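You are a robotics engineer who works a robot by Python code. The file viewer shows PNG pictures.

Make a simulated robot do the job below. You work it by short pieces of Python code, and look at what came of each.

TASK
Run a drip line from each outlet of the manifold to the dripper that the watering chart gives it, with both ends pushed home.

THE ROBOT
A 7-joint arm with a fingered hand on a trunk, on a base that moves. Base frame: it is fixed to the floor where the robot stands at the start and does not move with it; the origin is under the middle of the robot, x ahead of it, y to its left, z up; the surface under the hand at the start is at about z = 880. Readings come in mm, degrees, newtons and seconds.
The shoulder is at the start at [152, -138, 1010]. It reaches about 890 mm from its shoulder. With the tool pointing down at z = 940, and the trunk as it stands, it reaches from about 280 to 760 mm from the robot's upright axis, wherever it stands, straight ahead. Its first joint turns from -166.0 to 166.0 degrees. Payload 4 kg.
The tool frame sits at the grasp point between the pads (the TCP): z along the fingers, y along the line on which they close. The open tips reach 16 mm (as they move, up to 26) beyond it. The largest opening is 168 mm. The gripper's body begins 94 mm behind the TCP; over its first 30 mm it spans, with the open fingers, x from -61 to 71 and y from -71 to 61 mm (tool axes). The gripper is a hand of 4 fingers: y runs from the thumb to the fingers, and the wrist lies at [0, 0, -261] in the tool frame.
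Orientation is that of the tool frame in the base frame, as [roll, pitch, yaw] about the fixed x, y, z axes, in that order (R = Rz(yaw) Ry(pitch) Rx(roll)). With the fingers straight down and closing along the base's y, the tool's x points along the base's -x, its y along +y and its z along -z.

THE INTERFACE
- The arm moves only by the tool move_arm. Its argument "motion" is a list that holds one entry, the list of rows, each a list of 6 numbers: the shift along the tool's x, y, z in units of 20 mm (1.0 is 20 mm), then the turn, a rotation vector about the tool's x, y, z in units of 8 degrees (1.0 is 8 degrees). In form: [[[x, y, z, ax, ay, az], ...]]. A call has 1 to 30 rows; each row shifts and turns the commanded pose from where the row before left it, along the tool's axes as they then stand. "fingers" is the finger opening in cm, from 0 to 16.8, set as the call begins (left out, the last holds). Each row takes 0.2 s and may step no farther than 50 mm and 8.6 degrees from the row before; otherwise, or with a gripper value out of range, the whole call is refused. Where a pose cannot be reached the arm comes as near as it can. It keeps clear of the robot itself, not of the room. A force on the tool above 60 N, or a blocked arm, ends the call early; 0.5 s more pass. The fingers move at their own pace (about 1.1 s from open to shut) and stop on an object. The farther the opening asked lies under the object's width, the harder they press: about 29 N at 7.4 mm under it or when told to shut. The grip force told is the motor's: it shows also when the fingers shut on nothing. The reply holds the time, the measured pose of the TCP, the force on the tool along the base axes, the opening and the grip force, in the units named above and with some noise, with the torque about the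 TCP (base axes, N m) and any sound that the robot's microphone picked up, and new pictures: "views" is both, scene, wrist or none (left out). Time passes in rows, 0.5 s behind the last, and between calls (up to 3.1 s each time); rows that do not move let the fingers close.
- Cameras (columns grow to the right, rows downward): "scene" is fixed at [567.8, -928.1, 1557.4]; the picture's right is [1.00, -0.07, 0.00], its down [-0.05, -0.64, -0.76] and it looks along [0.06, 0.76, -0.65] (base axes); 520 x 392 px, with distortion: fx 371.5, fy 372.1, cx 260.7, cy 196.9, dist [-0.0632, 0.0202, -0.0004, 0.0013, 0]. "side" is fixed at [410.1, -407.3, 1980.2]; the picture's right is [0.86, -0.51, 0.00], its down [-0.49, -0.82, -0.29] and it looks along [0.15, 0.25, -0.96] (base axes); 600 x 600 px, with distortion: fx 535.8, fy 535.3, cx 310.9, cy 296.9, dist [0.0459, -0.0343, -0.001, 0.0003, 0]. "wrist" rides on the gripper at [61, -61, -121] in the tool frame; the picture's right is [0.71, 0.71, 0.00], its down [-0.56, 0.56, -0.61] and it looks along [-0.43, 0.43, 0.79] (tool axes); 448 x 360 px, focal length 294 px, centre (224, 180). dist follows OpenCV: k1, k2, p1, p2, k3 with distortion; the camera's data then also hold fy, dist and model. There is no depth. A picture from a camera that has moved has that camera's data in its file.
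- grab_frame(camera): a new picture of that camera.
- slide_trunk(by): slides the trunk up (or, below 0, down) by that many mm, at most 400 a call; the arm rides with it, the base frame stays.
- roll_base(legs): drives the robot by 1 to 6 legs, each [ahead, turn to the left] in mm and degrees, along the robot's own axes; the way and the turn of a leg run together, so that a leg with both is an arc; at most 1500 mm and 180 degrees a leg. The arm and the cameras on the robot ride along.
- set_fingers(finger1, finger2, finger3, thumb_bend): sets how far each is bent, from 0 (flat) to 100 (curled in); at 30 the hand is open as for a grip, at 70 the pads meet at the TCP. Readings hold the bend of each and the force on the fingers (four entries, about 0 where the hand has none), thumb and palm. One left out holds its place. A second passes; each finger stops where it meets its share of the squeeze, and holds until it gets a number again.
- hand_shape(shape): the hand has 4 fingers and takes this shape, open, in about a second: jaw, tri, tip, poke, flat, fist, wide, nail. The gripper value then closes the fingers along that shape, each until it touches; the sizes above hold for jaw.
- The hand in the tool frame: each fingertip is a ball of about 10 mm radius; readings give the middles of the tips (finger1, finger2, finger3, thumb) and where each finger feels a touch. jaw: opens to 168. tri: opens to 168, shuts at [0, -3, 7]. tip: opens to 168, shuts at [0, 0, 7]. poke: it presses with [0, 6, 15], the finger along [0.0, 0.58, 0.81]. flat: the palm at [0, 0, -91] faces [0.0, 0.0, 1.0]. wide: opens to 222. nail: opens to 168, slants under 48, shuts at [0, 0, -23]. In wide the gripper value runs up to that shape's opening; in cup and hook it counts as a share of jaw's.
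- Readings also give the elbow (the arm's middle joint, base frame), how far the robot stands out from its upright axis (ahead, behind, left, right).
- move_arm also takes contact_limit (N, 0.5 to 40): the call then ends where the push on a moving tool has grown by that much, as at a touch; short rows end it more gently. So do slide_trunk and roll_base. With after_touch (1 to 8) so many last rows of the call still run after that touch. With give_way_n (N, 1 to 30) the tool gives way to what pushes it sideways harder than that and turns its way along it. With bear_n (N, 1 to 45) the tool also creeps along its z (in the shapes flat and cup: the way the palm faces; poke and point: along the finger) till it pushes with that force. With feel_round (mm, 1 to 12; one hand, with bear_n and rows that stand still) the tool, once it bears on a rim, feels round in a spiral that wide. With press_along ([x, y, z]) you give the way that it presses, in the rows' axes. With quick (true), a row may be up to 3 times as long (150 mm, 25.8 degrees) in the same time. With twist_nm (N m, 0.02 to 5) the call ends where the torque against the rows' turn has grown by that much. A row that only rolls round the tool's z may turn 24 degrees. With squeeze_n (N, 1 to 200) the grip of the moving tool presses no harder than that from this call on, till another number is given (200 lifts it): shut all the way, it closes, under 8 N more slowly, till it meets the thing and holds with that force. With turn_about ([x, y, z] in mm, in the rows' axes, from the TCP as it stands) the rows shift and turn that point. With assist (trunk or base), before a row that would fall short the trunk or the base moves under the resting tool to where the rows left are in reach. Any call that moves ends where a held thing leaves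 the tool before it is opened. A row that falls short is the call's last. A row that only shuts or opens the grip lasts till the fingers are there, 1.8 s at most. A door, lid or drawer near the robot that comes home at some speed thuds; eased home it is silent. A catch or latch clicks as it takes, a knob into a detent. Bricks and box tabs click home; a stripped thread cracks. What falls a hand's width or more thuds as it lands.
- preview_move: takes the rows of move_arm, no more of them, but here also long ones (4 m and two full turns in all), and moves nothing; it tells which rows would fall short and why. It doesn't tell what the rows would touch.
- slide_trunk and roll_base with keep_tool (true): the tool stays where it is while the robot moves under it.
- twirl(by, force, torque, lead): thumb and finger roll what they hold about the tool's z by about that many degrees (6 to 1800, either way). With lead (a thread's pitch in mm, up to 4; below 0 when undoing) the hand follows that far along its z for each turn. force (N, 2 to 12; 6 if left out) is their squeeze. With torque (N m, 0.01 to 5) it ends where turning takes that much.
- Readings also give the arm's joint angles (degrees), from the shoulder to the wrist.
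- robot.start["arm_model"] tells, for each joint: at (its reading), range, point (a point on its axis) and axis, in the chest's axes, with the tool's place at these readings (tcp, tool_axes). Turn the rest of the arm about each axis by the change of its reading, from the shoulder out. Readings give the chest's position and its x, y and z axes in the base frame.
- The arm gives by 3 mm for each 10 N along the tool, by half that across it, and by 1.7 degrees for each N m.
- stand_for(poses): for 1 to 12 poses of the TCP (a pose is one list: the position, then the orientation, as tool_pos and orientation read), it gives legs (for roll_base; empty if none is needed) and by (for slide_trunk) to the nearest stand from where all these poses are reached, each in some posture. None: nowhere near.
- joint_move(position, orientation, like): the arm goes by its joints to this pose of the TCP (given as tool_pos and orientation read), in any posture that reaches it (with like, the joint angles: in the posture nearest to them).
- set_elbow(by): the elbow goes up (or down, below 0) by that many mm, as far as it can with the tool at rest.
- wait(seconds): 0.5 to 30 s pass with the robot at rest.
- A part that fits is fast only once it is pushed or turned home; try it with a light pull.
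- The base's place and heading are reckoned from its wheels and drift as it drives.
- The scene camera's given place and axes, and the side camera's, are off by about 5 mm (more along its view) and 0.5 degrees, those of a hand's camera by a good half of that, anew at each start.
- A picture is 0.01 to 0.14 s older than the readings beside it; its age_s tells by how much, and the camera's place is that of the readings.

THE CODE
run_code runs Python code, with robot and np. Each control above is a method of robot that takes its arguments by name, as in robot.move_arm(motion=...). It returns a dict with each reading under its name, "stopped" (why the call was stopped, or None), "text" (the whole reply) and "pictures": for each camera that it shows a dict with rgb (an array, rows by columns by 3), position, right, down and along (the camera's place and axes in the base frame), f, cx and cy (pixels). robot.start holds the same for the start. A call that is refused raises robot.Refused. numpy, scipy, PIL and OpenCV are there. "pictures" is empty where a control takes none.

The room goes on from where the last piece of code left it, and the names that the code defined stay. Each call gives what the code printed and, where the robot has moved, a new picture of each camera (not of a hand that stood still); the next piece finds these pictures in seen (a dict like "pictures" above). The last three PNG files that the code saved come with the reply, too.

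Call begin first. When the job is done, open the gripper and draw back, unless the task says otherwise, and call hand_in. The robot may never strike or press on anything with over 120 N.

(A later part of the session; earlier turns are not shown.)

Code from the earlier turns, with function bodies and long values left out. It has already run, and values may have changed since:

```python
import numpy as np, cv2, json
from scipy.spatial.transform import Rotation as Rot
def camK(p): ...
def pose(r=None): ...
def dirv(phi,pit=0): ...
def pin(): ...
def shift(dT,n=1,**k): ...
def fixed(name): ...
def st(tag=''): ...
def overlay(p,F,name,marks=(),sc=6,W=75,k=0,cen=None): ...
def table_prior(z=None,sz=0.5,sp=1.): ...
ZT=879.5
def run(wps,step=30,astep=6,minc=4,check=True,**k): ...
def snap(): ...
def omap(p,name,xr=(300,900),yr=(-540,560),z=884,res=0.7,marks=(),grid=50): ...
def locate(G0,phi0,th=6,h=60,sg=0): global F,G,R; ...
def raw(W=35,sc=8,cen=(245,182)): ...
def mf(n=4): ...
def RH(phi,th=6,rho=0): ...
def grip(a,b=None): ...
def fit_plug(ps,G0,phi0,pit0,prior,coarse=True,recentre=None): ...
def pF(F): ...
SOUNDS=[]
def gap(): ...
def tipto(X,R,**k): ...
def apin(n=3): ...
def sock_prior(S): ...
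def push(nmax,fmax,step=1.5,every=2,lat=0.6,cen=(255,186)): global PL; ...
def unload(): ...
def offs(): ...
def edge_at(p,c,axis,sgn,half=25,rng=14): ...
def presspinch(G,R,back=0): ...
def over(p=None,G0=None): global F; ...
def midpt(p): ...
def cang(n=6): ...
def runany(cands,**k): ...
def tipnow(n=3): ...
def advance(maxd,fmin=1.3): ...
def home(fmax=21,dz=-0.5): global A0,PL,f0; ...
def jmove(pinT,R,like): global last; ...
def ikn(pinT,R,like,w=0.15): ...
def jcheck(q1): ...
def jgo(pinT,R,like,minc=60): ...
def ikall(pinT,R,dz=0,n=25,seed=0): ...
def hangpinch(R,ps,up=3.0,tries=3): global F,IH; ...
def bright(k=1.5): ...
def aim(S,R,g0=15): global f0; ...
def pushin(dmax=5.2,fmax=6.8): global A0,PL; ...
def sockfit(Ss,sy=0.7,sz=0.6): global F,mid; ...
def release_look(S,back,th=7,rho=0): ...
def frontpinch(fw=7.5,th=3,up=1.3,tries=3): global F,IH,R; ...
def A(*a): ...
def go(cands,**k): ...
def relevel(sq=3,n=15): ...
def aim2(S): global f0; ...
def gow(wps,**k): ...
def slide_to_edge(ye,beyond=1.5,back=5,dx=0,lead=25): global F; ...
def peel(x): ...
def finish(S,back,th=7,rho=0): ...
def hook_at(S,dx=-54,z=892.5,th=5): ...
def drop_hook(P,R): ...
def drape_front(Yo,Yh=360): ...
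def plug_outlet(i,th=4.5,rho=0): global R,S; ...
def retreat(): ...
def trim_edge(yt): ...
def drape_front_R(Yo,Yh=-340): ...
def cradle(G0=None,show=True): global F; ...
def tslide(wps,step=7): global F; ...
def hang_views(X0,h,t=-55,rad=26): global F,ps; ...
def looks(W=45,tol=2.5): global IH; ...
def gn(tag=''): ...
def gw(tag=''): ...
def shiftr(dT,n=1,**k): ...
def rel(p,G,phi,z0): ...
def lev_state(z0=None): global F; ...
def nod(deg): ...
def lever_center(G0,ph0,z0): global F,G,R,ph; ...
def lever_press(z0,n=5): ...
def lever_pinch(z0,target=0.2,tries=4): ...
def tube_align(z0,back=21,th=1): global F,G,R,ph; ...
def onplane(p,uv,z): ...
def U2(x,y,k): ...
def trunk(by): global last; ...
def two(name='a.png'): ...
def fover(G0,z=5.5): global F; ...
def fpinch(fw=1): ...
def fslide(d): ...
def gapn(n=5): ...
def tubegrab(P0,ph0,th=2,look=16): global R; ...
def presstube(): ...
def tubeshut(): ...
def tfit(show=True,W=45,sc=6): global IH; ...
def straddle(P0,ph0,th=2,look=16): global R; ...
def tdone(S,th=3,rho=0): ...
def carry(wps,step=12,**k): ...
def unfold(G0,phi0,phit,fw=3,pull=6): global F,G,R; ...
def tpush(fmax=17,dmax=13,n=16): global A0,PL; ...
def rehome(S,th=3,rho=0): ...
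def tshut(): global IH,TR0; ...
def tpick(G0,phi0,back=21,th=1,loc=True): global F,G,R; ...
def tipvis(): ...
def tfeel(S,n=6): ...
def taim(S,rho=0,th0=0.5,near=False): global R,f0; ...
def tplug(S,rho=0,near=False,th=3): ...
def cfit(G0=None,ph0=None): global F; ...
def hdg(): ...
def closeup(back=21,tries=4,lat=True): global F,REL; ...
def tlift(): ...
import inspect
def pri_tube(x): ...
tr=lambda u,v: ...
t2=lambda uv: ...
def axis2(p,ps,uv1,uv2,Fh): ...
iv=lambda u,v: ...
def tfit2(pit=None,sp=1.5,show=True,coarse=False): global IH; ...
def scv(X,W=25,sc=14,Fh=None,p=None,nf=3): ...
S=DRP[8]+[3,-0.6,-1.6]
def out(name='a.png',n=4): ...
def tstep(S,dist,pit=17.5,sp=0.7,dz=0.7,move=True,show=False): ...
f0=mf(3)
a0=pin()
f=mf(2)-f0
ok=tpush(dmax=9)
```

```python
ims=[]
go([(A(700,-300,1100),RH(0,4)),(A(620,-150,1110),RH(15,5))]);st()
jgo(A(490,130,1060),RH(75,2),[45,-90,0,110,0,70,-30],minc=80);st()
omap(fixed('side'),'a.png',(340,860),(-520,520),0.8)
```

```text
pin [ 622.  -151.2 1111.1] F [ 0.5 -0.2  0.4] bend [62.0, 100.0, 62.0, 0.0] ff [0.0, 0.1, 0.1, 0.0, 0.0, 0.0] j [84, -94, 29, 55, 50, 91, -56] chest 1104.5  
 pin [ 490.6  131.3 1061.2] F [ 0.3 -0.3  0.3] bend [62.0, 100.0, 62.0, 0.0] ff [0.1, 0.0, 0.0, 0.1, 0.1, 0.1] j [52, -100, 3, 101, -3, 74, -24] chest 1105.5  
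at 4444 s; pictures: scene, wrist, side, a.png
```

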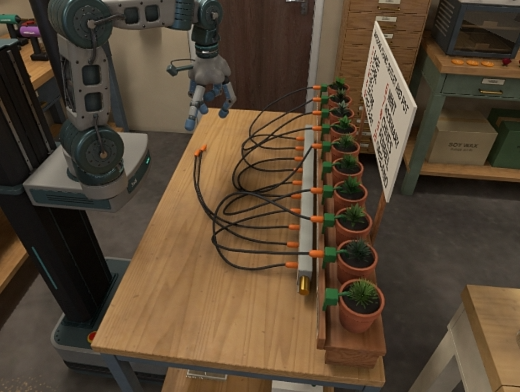

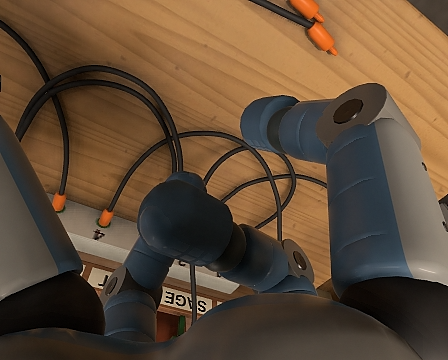

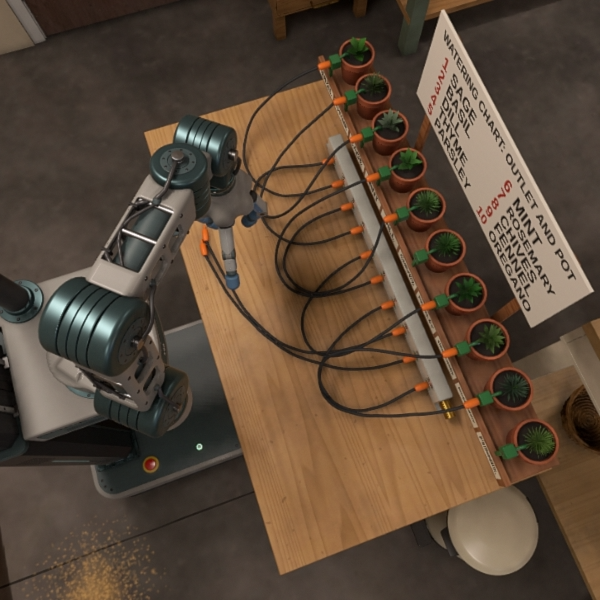

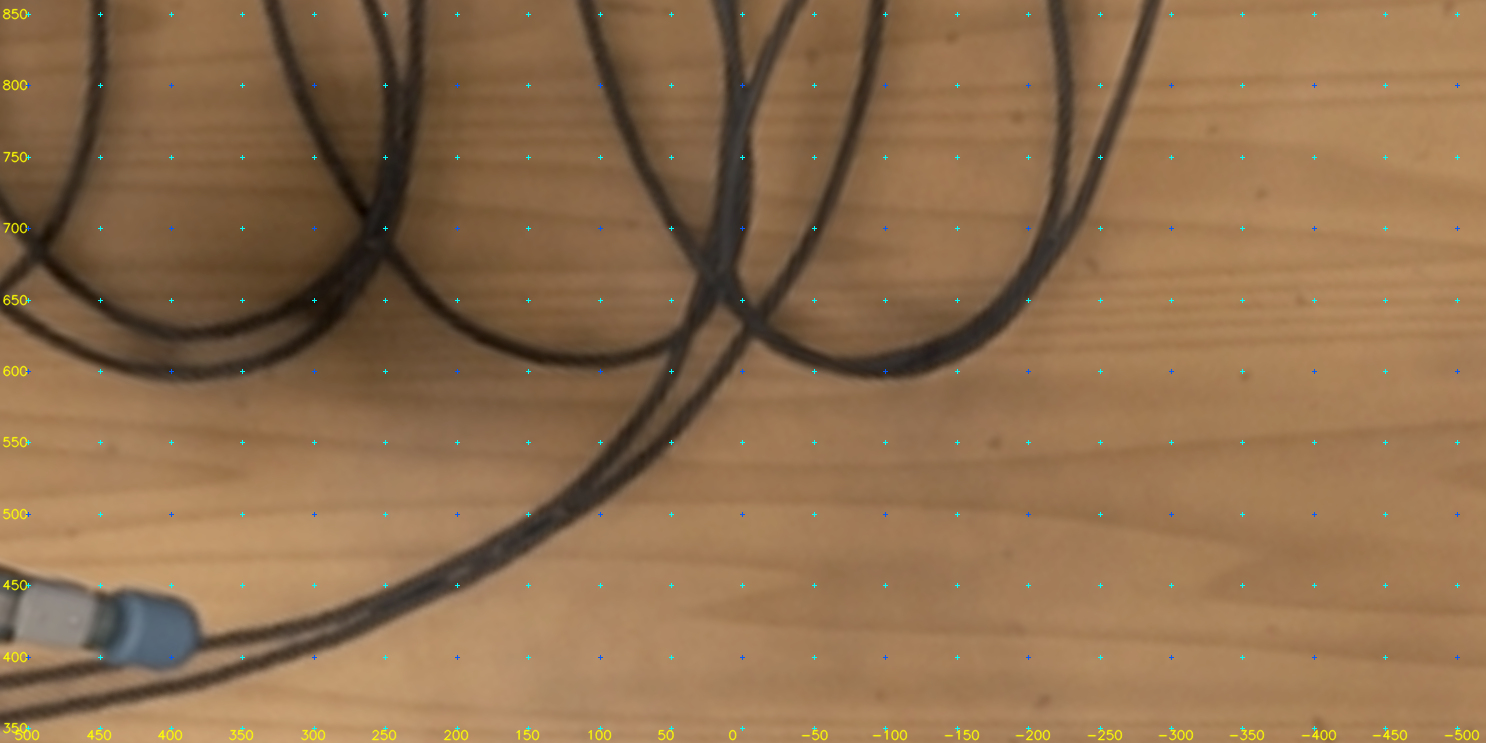

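```python
omap(fixed('side'),'a.png',(340,860),(-480,320),res=0.6)
p=snap();omap(p,'b.png',(370,520),(60,280),res=0.25,grid=20)
```

```text
at 4445 s; pictures: scene, wrist, side, a.png, b.png
```

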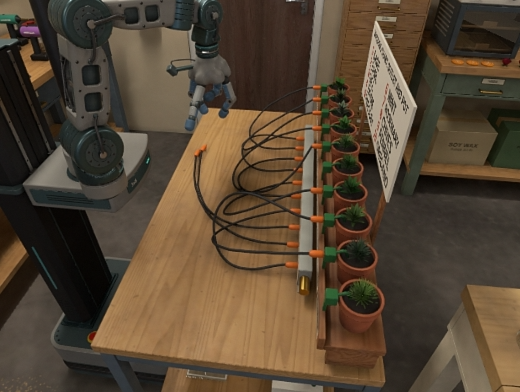

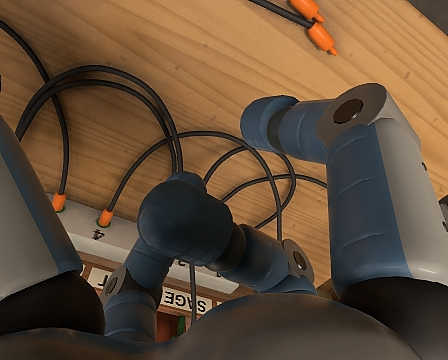

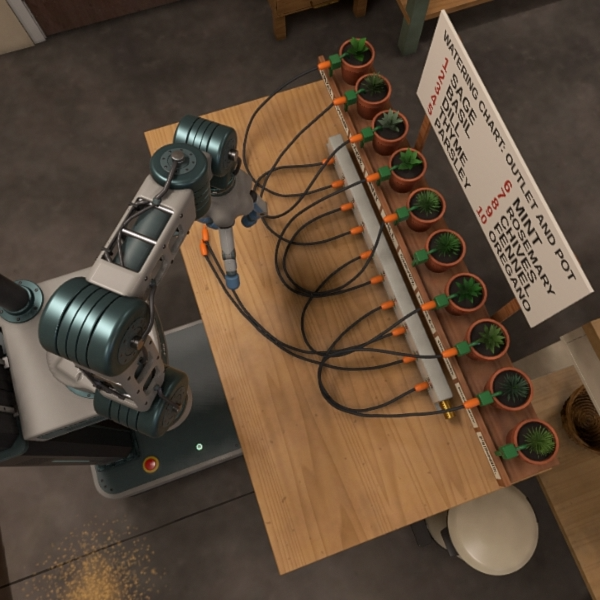

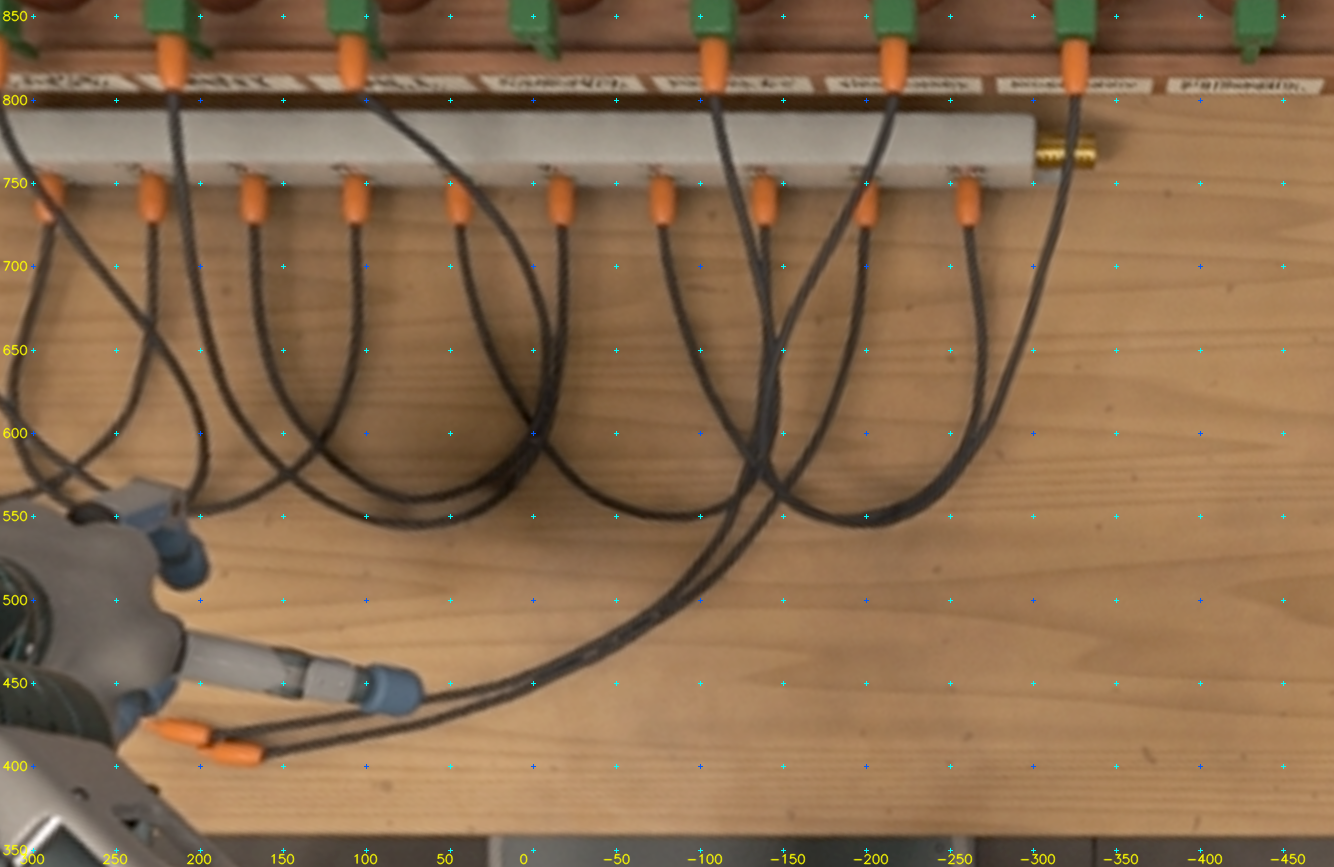

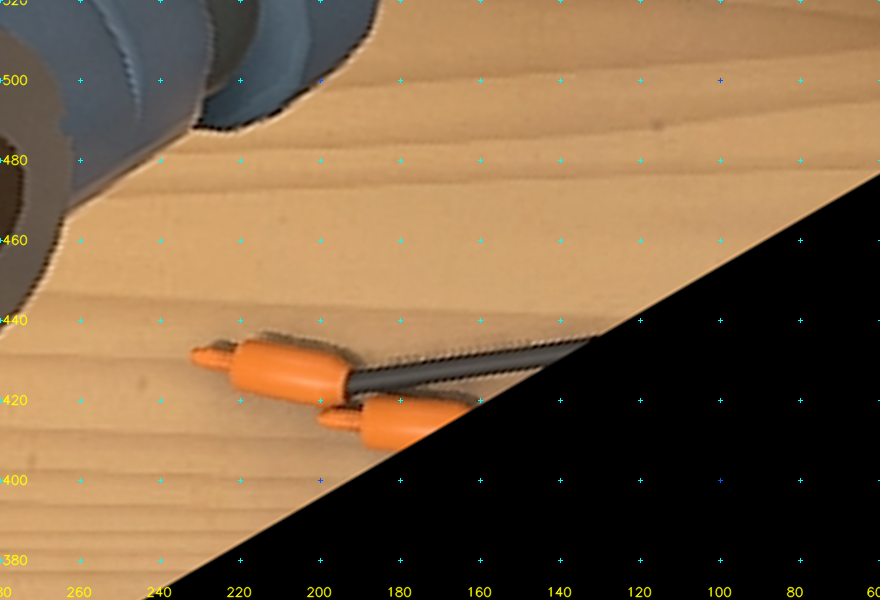

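```python
ims=[]
try:
    go([(A(440,195,990),RH(82,1))]);grip(58);locate(A(427,207),83,th=1,h=55);st()
finally: out()
```

```text
Traceback (most recent call last):
  File "code389", line 3, in <module>
    go([(A(440,195,990),RH(82,1))]);grip(58);locate(A(427,207),83,th=1,h=55);st()
                                             ~~~~~~^^^^^^^^^^^^^^^^^^^^^^^^^
  File "code45", line 8, in locate
    p=snap();F=fit_plug(p,G,phi0,0,table_prior(sz=1.5,sp=2));pF(F)
               ~~~~~~~~^^^^^^^^^^^^^^^^^^^^^^^^^^^^^^^^^^^^^
  File "code75", line 14, in fit_plug
    k=int(np.argmax([len(q) for q in Q]));c=onz(ps[k],(Q[k].min(0)+Q[k].max(0))/2,x[2]);x[:2]=(c-dirv(x[3])*6)[:2]
                                            ~~~^^^^^^^^^^^^^^^^^^^^^^^^^^^^^^^^^^^^^^^^
  File "code2", line 17, in onz
    c,v=ray(p,uv)
        ~~~^^^^^^
TypeError: 'numpy.ndarray' object is not callable
at 4448 s; pictures: scene, wrist, side
```

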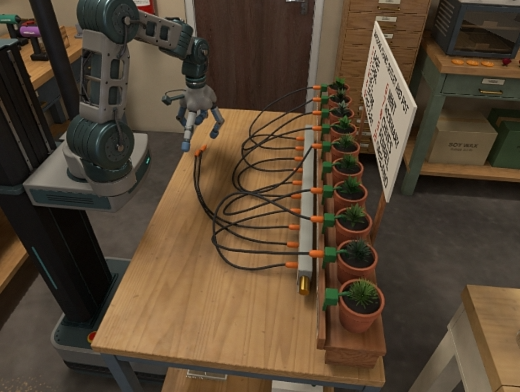

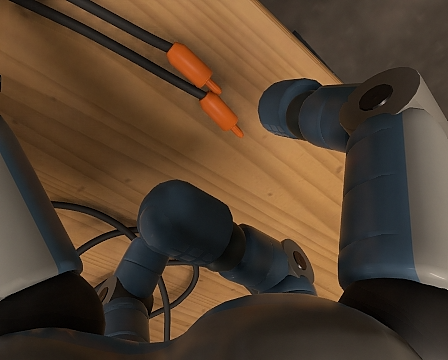

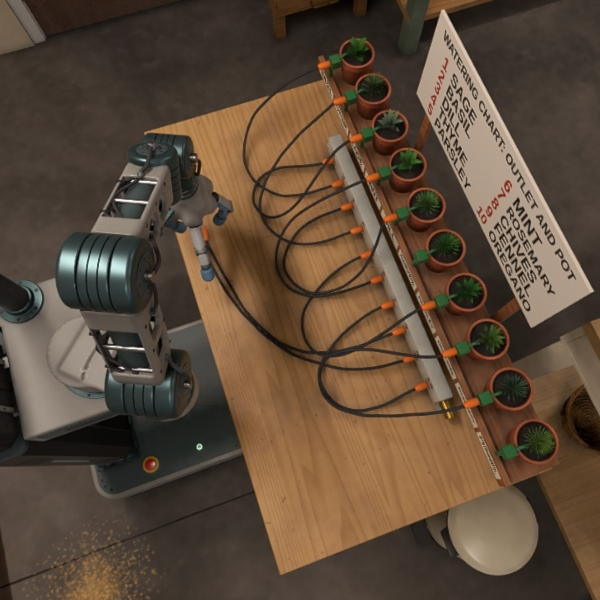

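```python
import linecache
def ray(p,uv):
    K,d,R,c=camK(p)
    n=cv2.undistortPoints(np.array(uv,float).reshape(-1,1,2),K,d).reshape(-1,2)
    v=np.c_[n,np.ones(len(n))]@R
    v/=np.linalg.norm(v,axis=1)[:,None]
    return c,(v[0] if np.ndim(uv)==1 else v)
import re
defs=set()
for k in range(1,400):
    for l in linecache.getlines('code%d'%k):
        m=re.match(r'def (\w+)\(',l) or re.match(r'(\w+)=lambda',l)
        if m: defs.add(m.group(1))
print([n for n in defs if not callable(globals().get(n))])
ims=[]
p=snap()
F=fit_plug(p,A(427,207,ZT+7),83,0,table_prior(sz=1.5,sp=2),coarse=False,recentre=False);pF(F);ims.append(overlay(p,F,None,sc=5,W=60))
Fi=fit_plug(p,A(415,175,ZT+7),88,0,table_prior(sz=1.5,sp=2),coarse=False,recentre=False);pF(Fi);ims.append(overlay(p,Fi,None,sc=5,W=60))
out();omap(p,'b.png',(370,520),(60,280),z=886.5,res=0.25,grid=20)
```

```text
['S', 'up', 'res', 'tipuv']
G [428.2 205.5 885.1] phi 80.9 pit -0.3 rms 0.30 n 83
G [416.  173.1 884.6] phi 84.9 pit -0.3 rms 0.30 n 106
at 4449 s; pictures: scene, wrist, side, a.png, b.png
```

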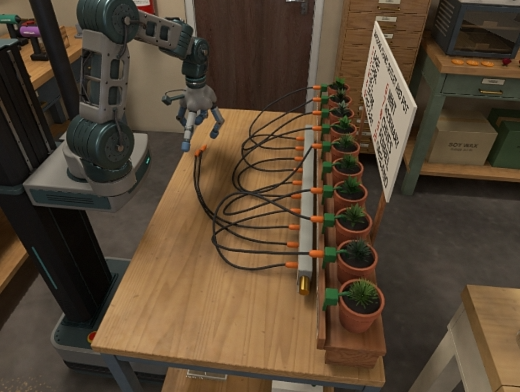

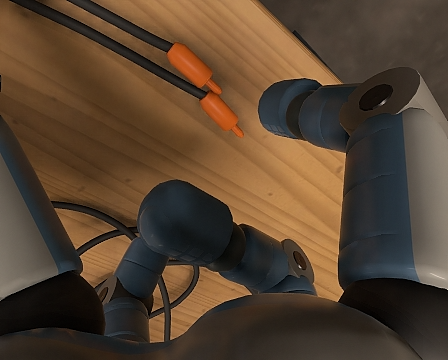

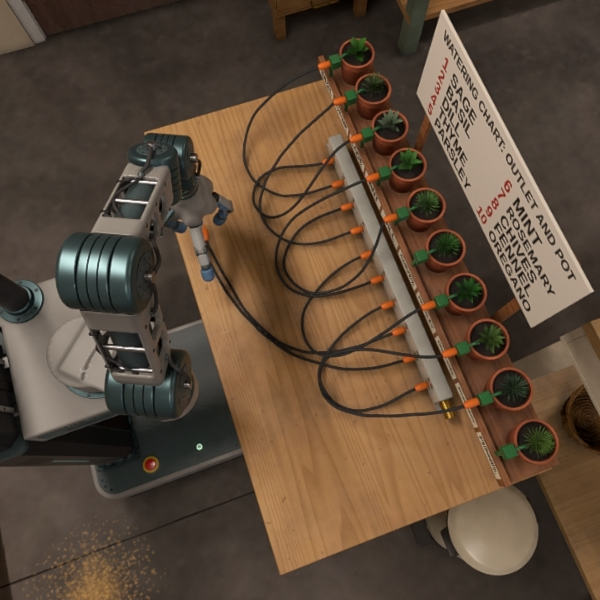

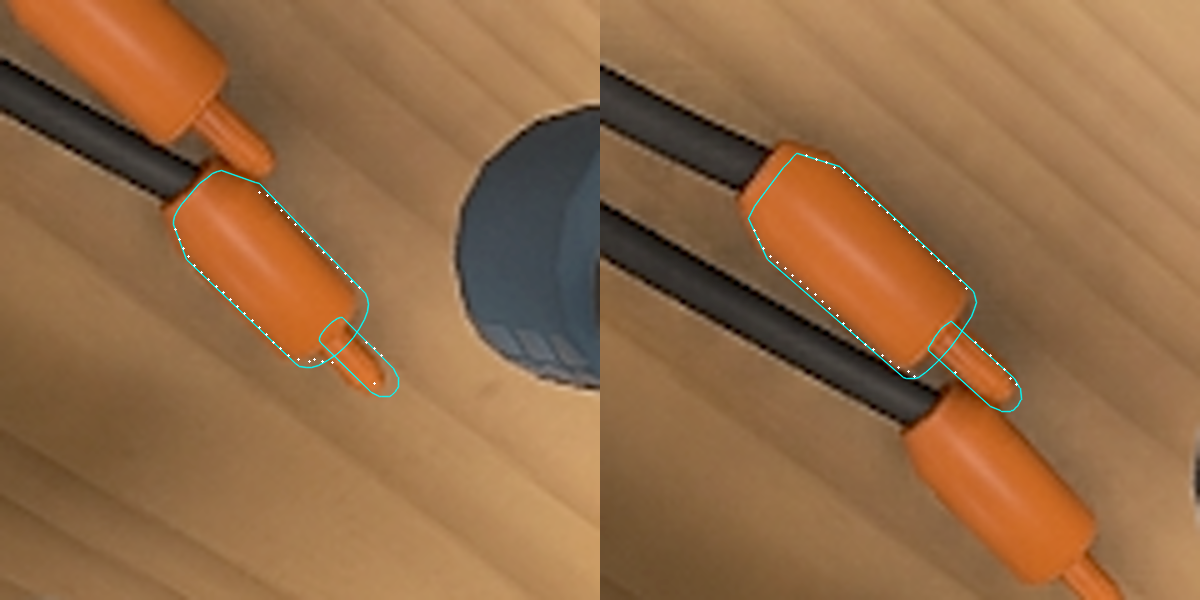

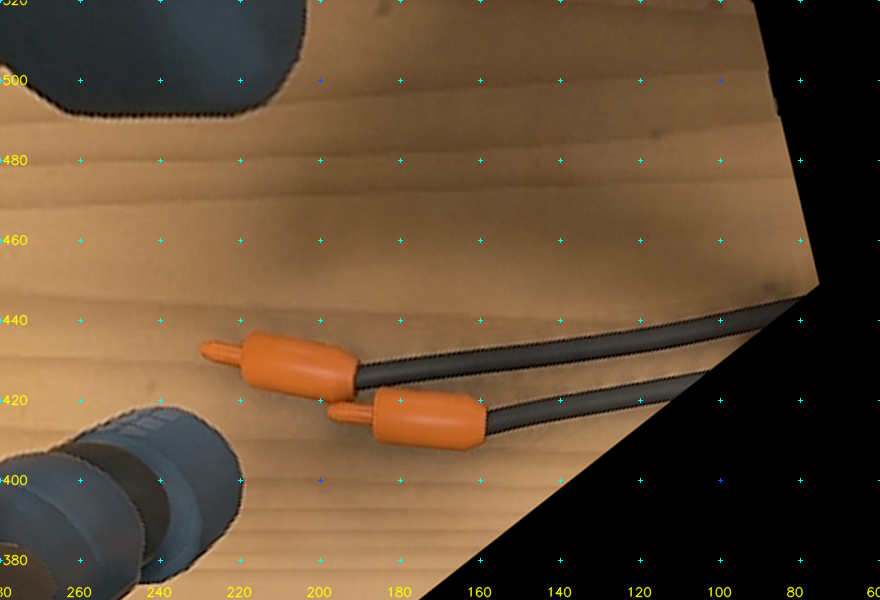

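```python
ims=[]
try:
    G=A(428.2,204.2,ZT+7);R=RH(80.5,1);run([(G+[0,0,24],R)],step=15);grip(64)
    p=snap();F=fit_plug(p,G,80.5,0,table_prior(sz=1,sp=2),coarse=False,recentre=False);pF(F);ims.append(overlay(p,F,None,sc=5,W=60))
    assert np.linalg.norm(F['G'][:2]-G[:2])<3
    G=F['G'].copy();presspinch(G,R,-5)
    for x,y,h in [(450,209,84),(474,207,86)]:
        z=0.5*(pin()[2]+892.4);gow([(A(x,y,z),RH(h,1))],step=5,astep=3,minc=-20)
    F['phi']=h;over(G0=A(x,y,886.5)-dirv(h)*5);grip(65);grip(64);shift([0,0,14],n=3);p=over();st()
finally: out();omap(fixed('side'),'b.png',(340,860),(-480,320),res=0.6)
```

```text
G [427.3 203.  886.7] phi 78.7 pit 0.0 rms 0.21 n 97
held pin [429.7 207.8 892.2] F [-0.8 -0.   1.5] b [68.0, 67.0] ff [2.9, 2.6] tips [12.3 -8.5] [-14.3  -8.3] gap 26.6 touch [[-0.9, 6.5, -10.9], [-0.4, -6.3, -11.4]] 
G [473.3 204.8 886.3] phi 83.6 pit -0.3 rms 0.25 n 77
G [457.1 204.9 886.6] phi 188.4 pit -2.7 rms 0.32 n 37
 pin [474.6 208.4 905.7] F [-0.1  0.1 -0.3] bend [64.0, 100.0, 64.0, 0.0] ff [0.0, 0.0, 0.1, 0.1, 0.0, 0.0] j [43, -101, 21, 110, -1, 48, -26] chest 1105.5
at 4468 s; pictures: scene, wrist, side, a.png, b.png
```

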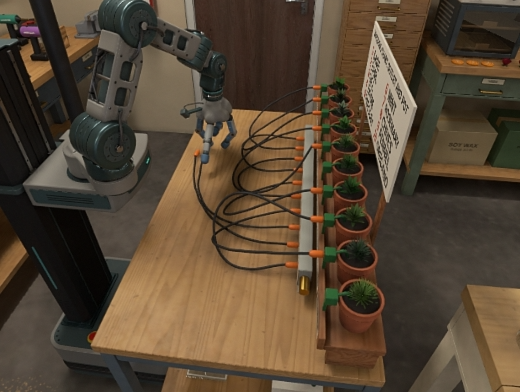

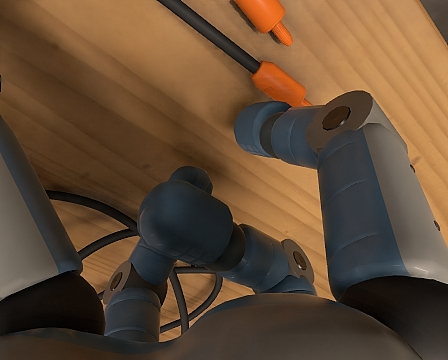

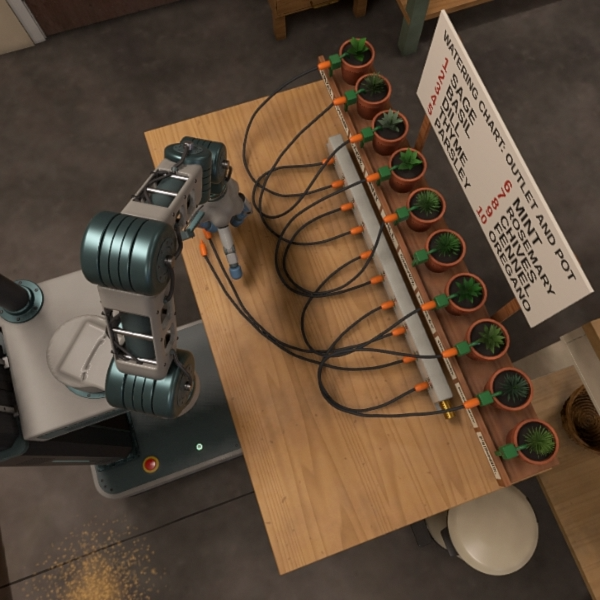

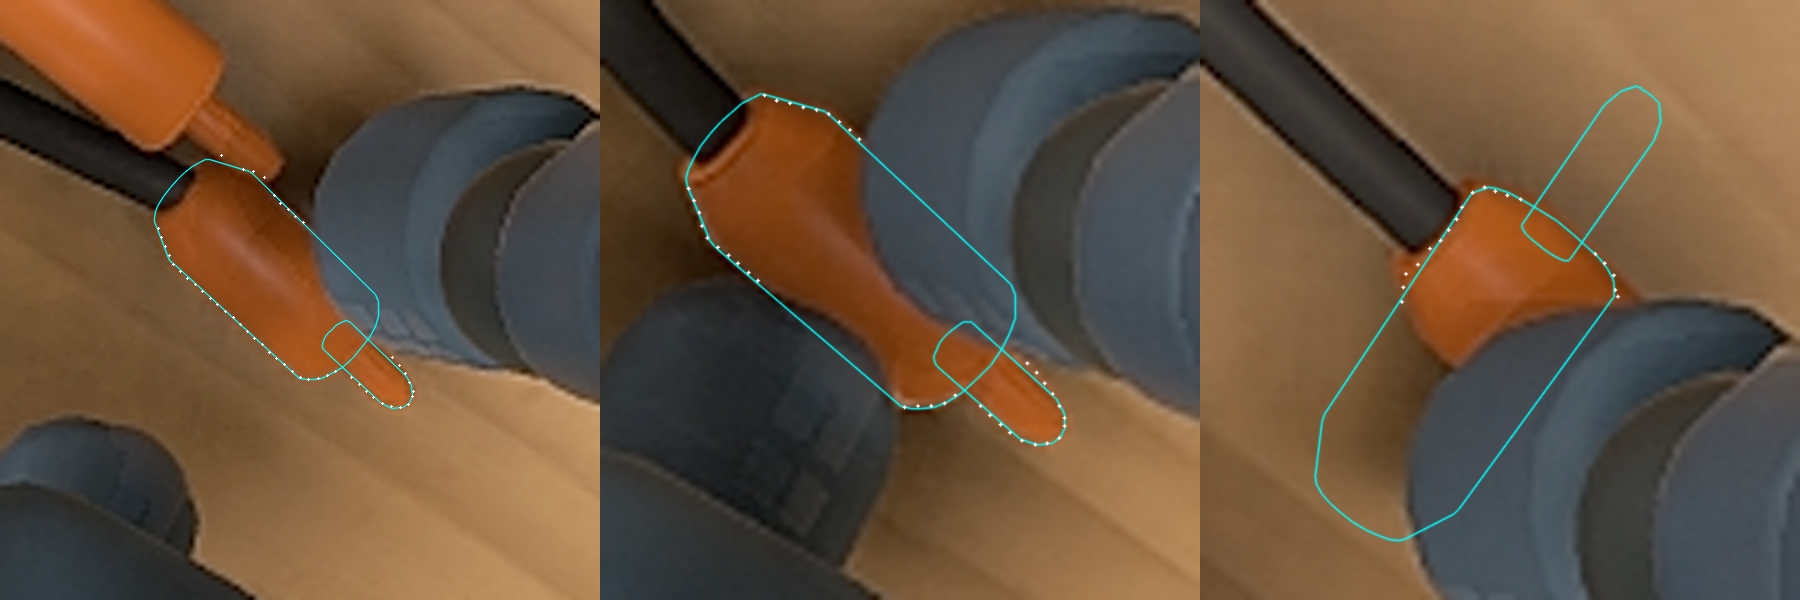

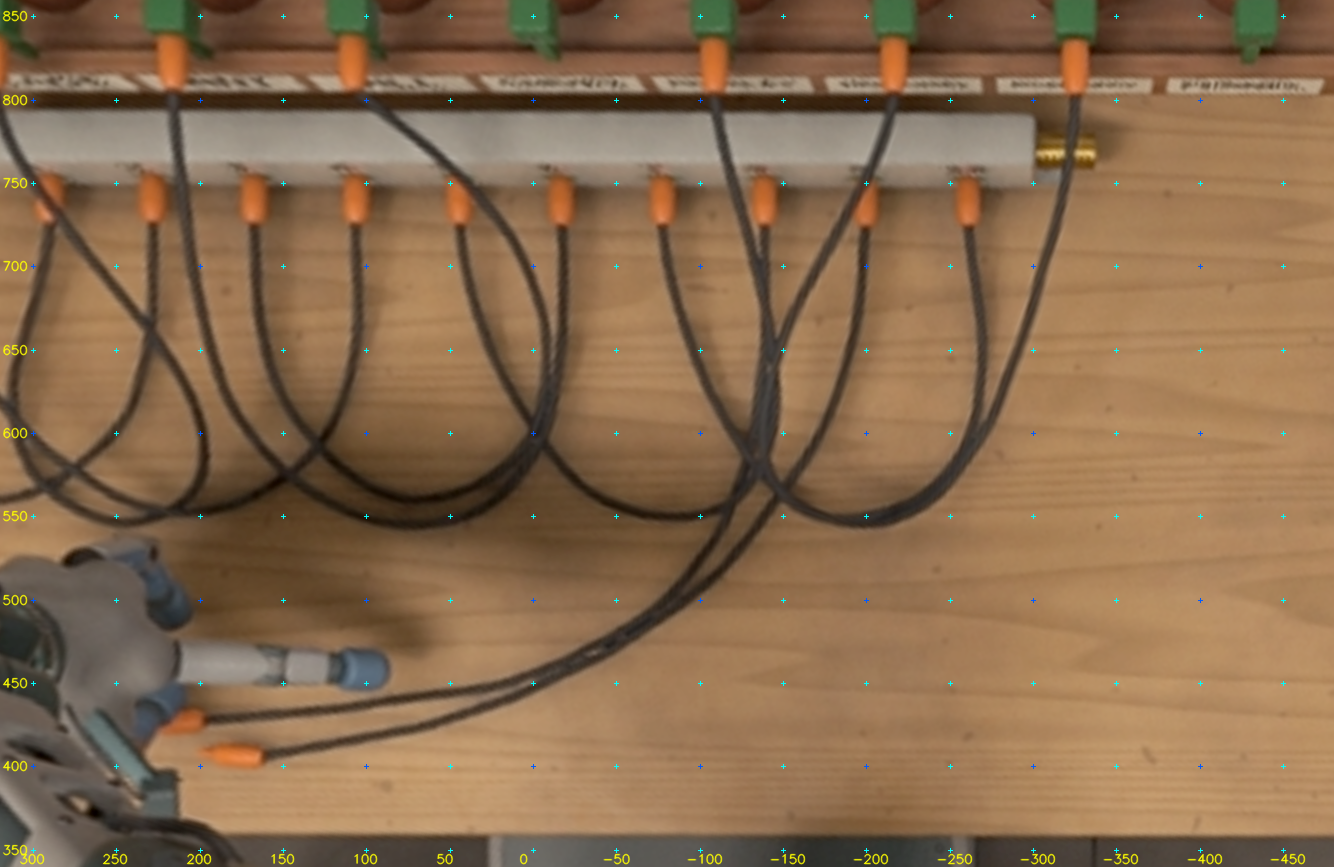

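```python
ims=[]
try:
    shift([0,0,12],n=2);go([(A(440,210,925),RH(84,1))],step=10);p=snap();omap(p,'b.png',(370,520),(60,280),z=886.5,res=0.3,grid=20)
    F=fit_plug(p,A(437,208,ZT+7),84,0,table_prior(sz=1.5,sp=2),recentre=False);pF(F);ims.append(overlay(p,F,None,sc=5,W=60))
finally: out()
```

```text
G [424.8 191.4 886.9] phi 111.3 pit 0.4 rms 0.41 n 58
at 4472 s; pictures: scene, wrist, side, b.png, a.png
```

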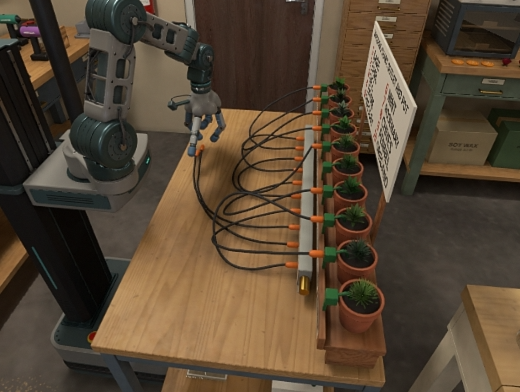

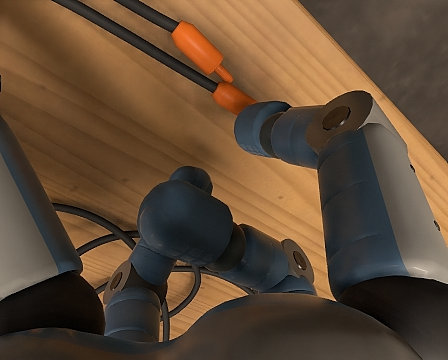

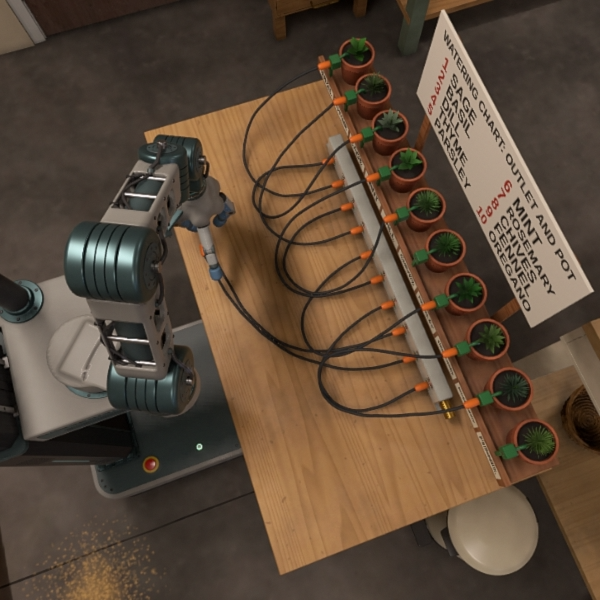

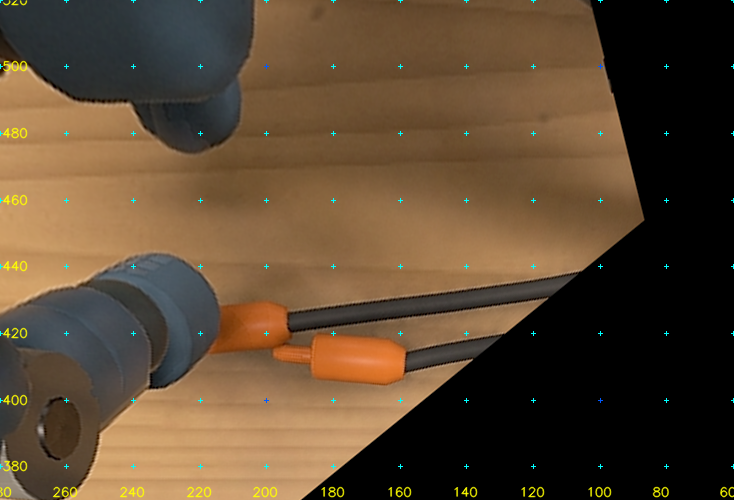

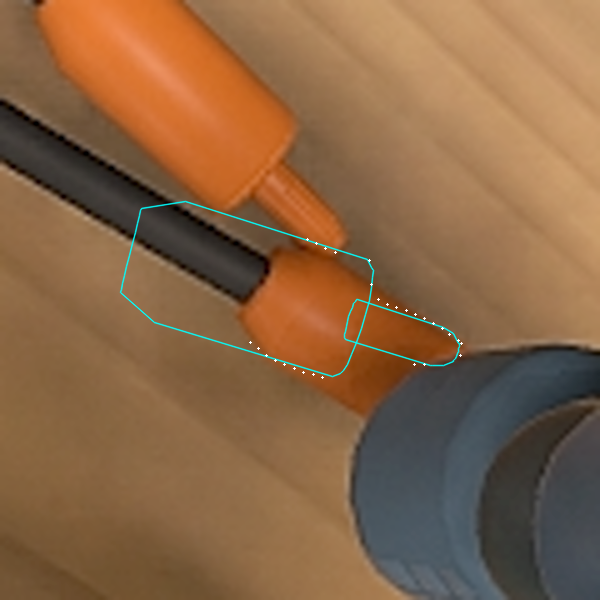

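```python
ims=[]
try:
    G=A(422,207.5,ZT+7);R=RH(94,1);grip(62);run([(G+[0,0,30],R)],step=10)
    p=snap();F=fit_plug(p,G,94,0,table_prior(sz=1,sp=2),coarse=False,recentre=False);F=fit_plug(p,F['G'],F['phi'],0,table_prior(sz=1,sp=2),coarse=False,recentre=False);pF(F);ims.append(overlay(p,F,None,sc=5,W=60))
finally: out()
```

```text
G [424.1 206.4 885.8] phi 95.6 pit -0.1 rms 0.27 n 120
at 4474 s; pictures: scene, wrist, side, a.png
```

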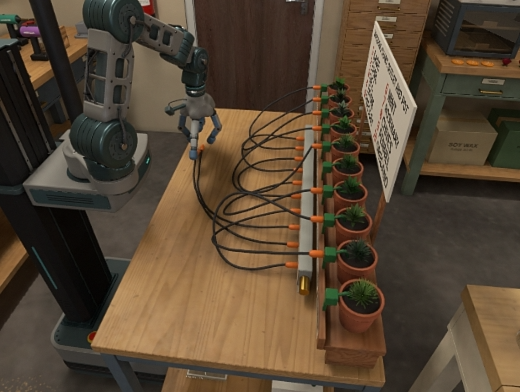

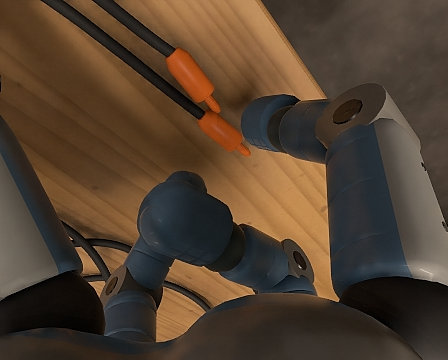

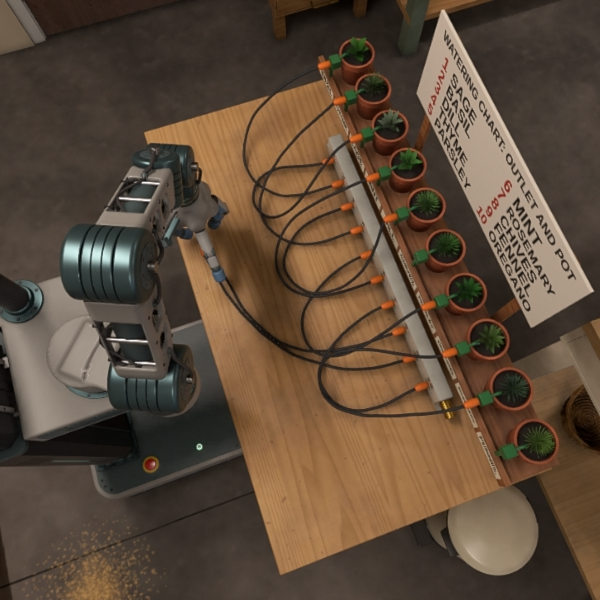

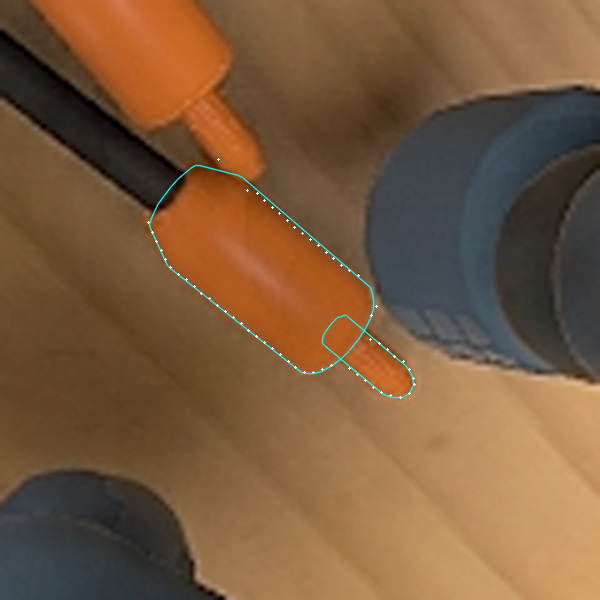

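```python
ims=[]
try:
    G=F['G'].copy();G[2]=ZT+7;R=RH(F['phi'],1);presspinch(G,R,-5)
    for x,y,h in [(440,212,93),(456,211,91)]:
        z=0.5*(pin()[2]+892.4);gow([(A(x,y,z),RH(h,1))],step=5,astep=3,minc=-20)
    F['phi']=h;over(G0=A(x,y,886.5)-dirv(h)*5);grip(66);grip(65.5) if 0 else None;gw('loose');p,m=cfit();ims.append(overlay(p,F,None,sc=5,W=50))
    shiftr(-dirv(91)*13,n=5);gw('half');p,m=cfit();ims.append(overlay(p,F,None,sc=5,W=50))
finally: out()
```

```text
held pin [424.1 210.8 892.9] F [ 0.2 -0.1  2.4] b [68.0, 68.0] ff [4.9, 5.2] tips [13.1 -8.1] [-13.6  -8. ] gap 26.7 touch [[-0.1, 7.1, -10.3], [0.3, -6.9, -10.7]] 
G [457.9 205.4 886.1] phi 88.2 pit -0.3 rms 0.21 n 78
loose F [-0.4  0.2  2.3] b [66.0, 66.0] ff [0.1, 3.7] tip z [894.2 891.3] gap 33.2 touch [[-6.3, -16.6, -19.6]]
   G [453.2 206.5 885.7] phi 82.3 rms 0.17 rel [ 2.9 -2.  12.6] hand 91
half F [1.4 0.4 5.2] b [66.0, 68.0] ff [0.0, 4.3] tip z [894.5 890.4] gap 32.6 touch [[-5.3, -14.2, -19.3]]
   G [455.3 206.2 886. ] phi 80.9 rms 0.15 rel [-8.8 -2.9 11.9] hand 91
at 4489 s; pictures: scene, wrist, side, a.png
```

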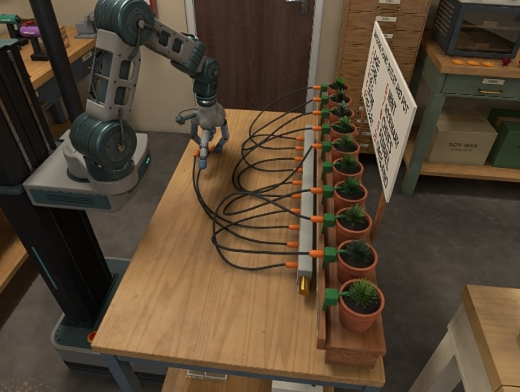

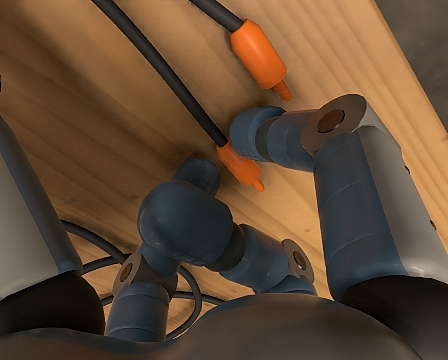

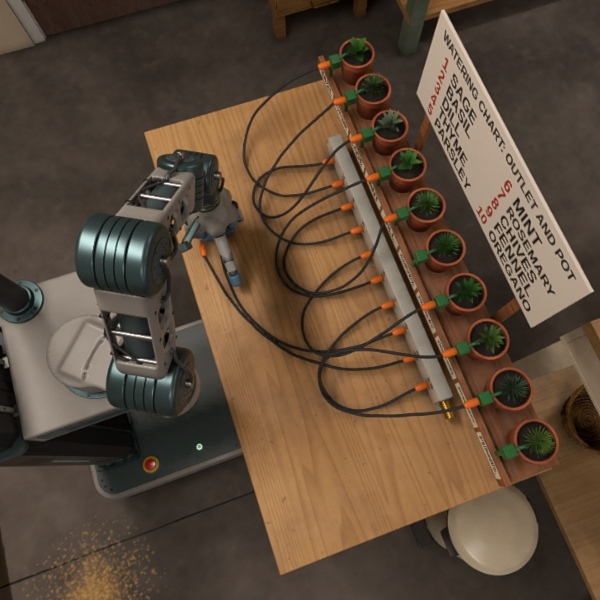

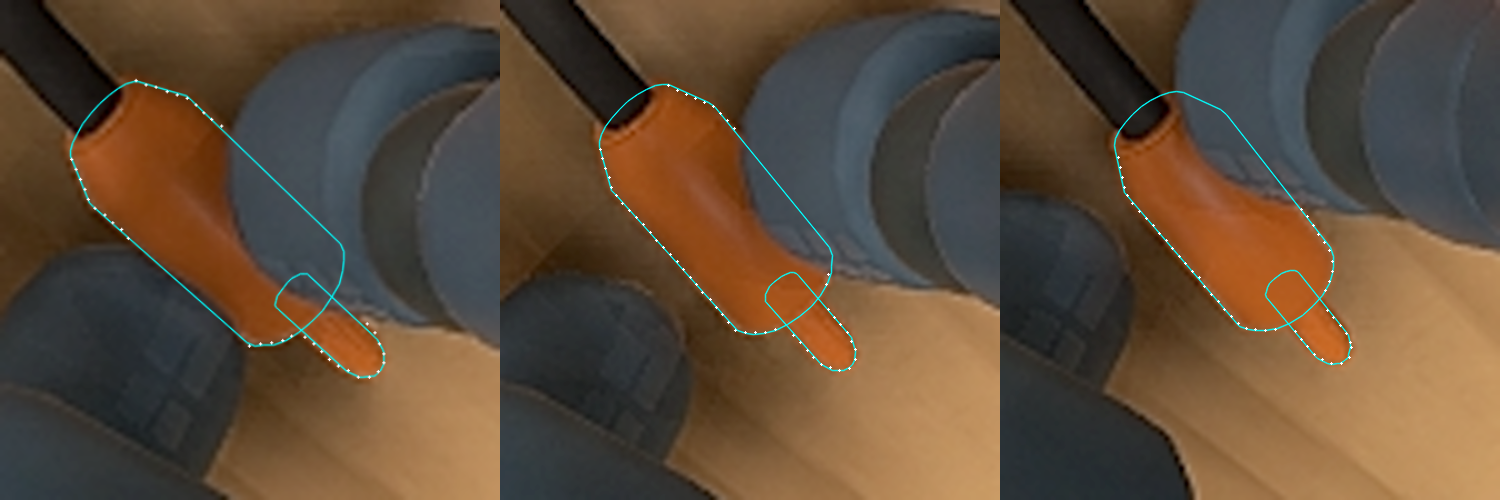

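```python
ims=[]
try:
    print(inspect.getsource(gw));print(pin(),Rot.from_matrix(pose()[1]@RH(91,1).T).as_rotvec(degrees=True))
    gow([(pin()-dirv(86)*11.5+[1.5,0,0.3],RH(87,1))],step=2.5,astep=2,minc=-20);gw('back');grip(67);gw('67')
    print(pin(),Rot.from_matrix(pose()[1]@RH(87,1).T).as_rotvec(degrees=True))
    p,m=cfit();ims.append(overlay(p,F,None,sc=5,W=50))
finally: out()
```

```text
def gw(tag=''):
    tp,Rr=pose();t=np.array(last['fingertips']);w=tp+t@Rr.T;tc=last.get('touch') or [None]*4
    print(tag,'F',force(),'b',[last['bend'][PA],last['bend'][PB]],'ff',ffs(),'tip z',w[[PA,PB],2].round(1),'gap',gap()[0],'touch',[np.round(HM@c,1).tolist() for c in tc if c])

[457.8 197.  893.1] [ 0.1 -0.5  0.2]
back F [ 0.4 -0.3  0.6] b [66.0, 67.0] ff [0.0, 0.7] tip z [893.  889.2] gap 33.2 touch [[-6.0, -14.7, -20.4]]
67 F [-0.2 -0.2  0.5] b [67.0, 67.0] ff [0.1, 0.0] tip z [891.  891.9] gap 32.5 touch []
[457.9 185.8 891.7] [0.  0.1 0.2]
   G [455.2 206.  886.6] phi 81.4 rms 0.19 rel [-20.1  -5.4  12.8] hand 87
at 4492 s; pictures: scene, wrist, side, a.png
```

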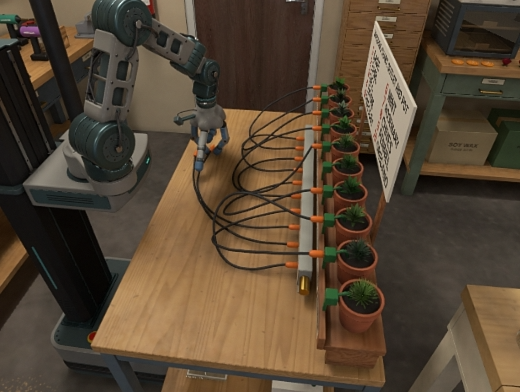

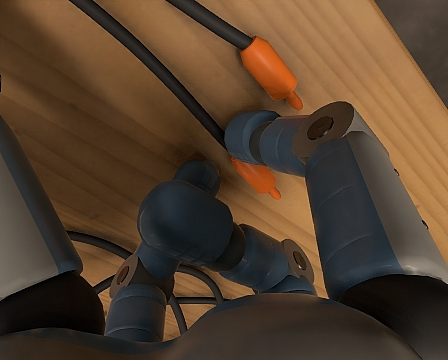

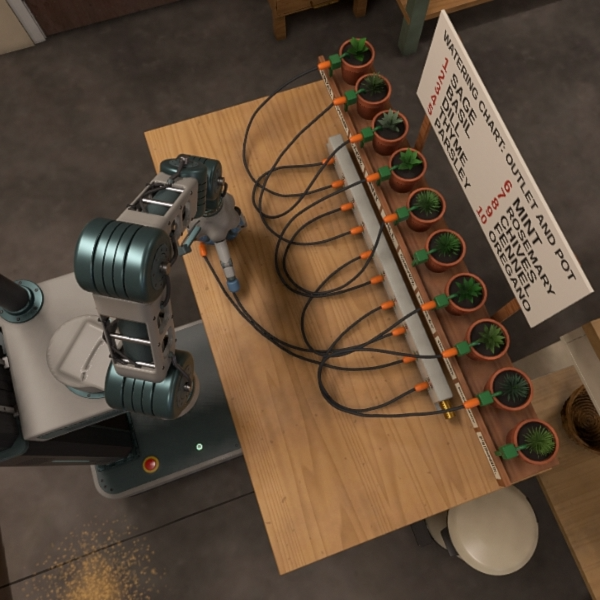

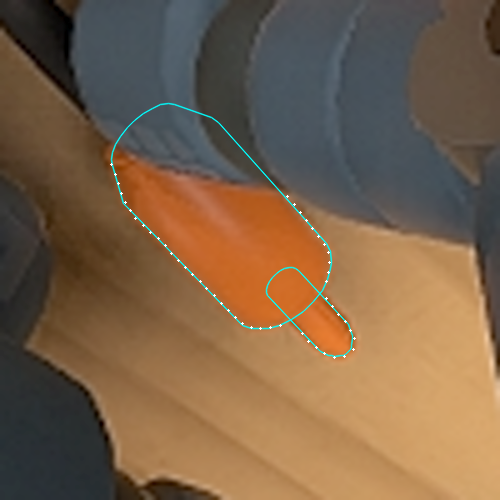

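```python
ims=[]
try:
    shift([-2.5,0,-0.7],n=2);gw('c');closeup(21,lat=False);gw('c2');tshut();tlift()
finally: out()
```

```text
c F [-0.6 -0.3  0.7] b [67.0, 67.0] ff [0.6, 0.1] tip z [889.9 891.9] gap 31.6 touch [[-6.0, 16.1, -18.5]]
   G [454.6 207.4 885.8] phi 82.7 rms 0.19 rel [-22.9  -2.9  11.6] hand 87
   G [456.  209.5 886.1] phi 82.9 rms 0.19 rel [-22.6  -3.3  12.6] hand 87
   G [453.6 210.  885.9] phi 82.6 rms 0.17 rel [-20.3  -4.   12.3] hand 87
   G [453.6 210.  885.9] phi 82.6 rms 0.16 rel [-20.3  -4.1  12.3] hand 87
c2 F [-0.   0.1  0.8] b [67.0, 67.0] ff [0.1, 0.0] tip z [891.  891.5] gap 30.2 touch []
   rear in hand [  6.1   3.8 -11.9]
shut F [-0.2  0.1  0. ] b [70.0, 70.0] ff [0.7, 0.1] tip z [892.7 893.2] gap 18.8 touch [[5.7, 4.0, -8.4]]
    hand: tip [ 47.2   1.2 -15. ] yaw 3.0 pit -4.5 rms 0.19 n 75 gap 18.8
up F [-0.1  0.2 -0.6] b [70.0, 70.0] ff [0.8, 0.1] tip z [911.2 911.7] gap 18.8 touch [[5.7, 4.6, -10.6]]
at 4503 s; pictures: scene, wrist, side, a.png
```

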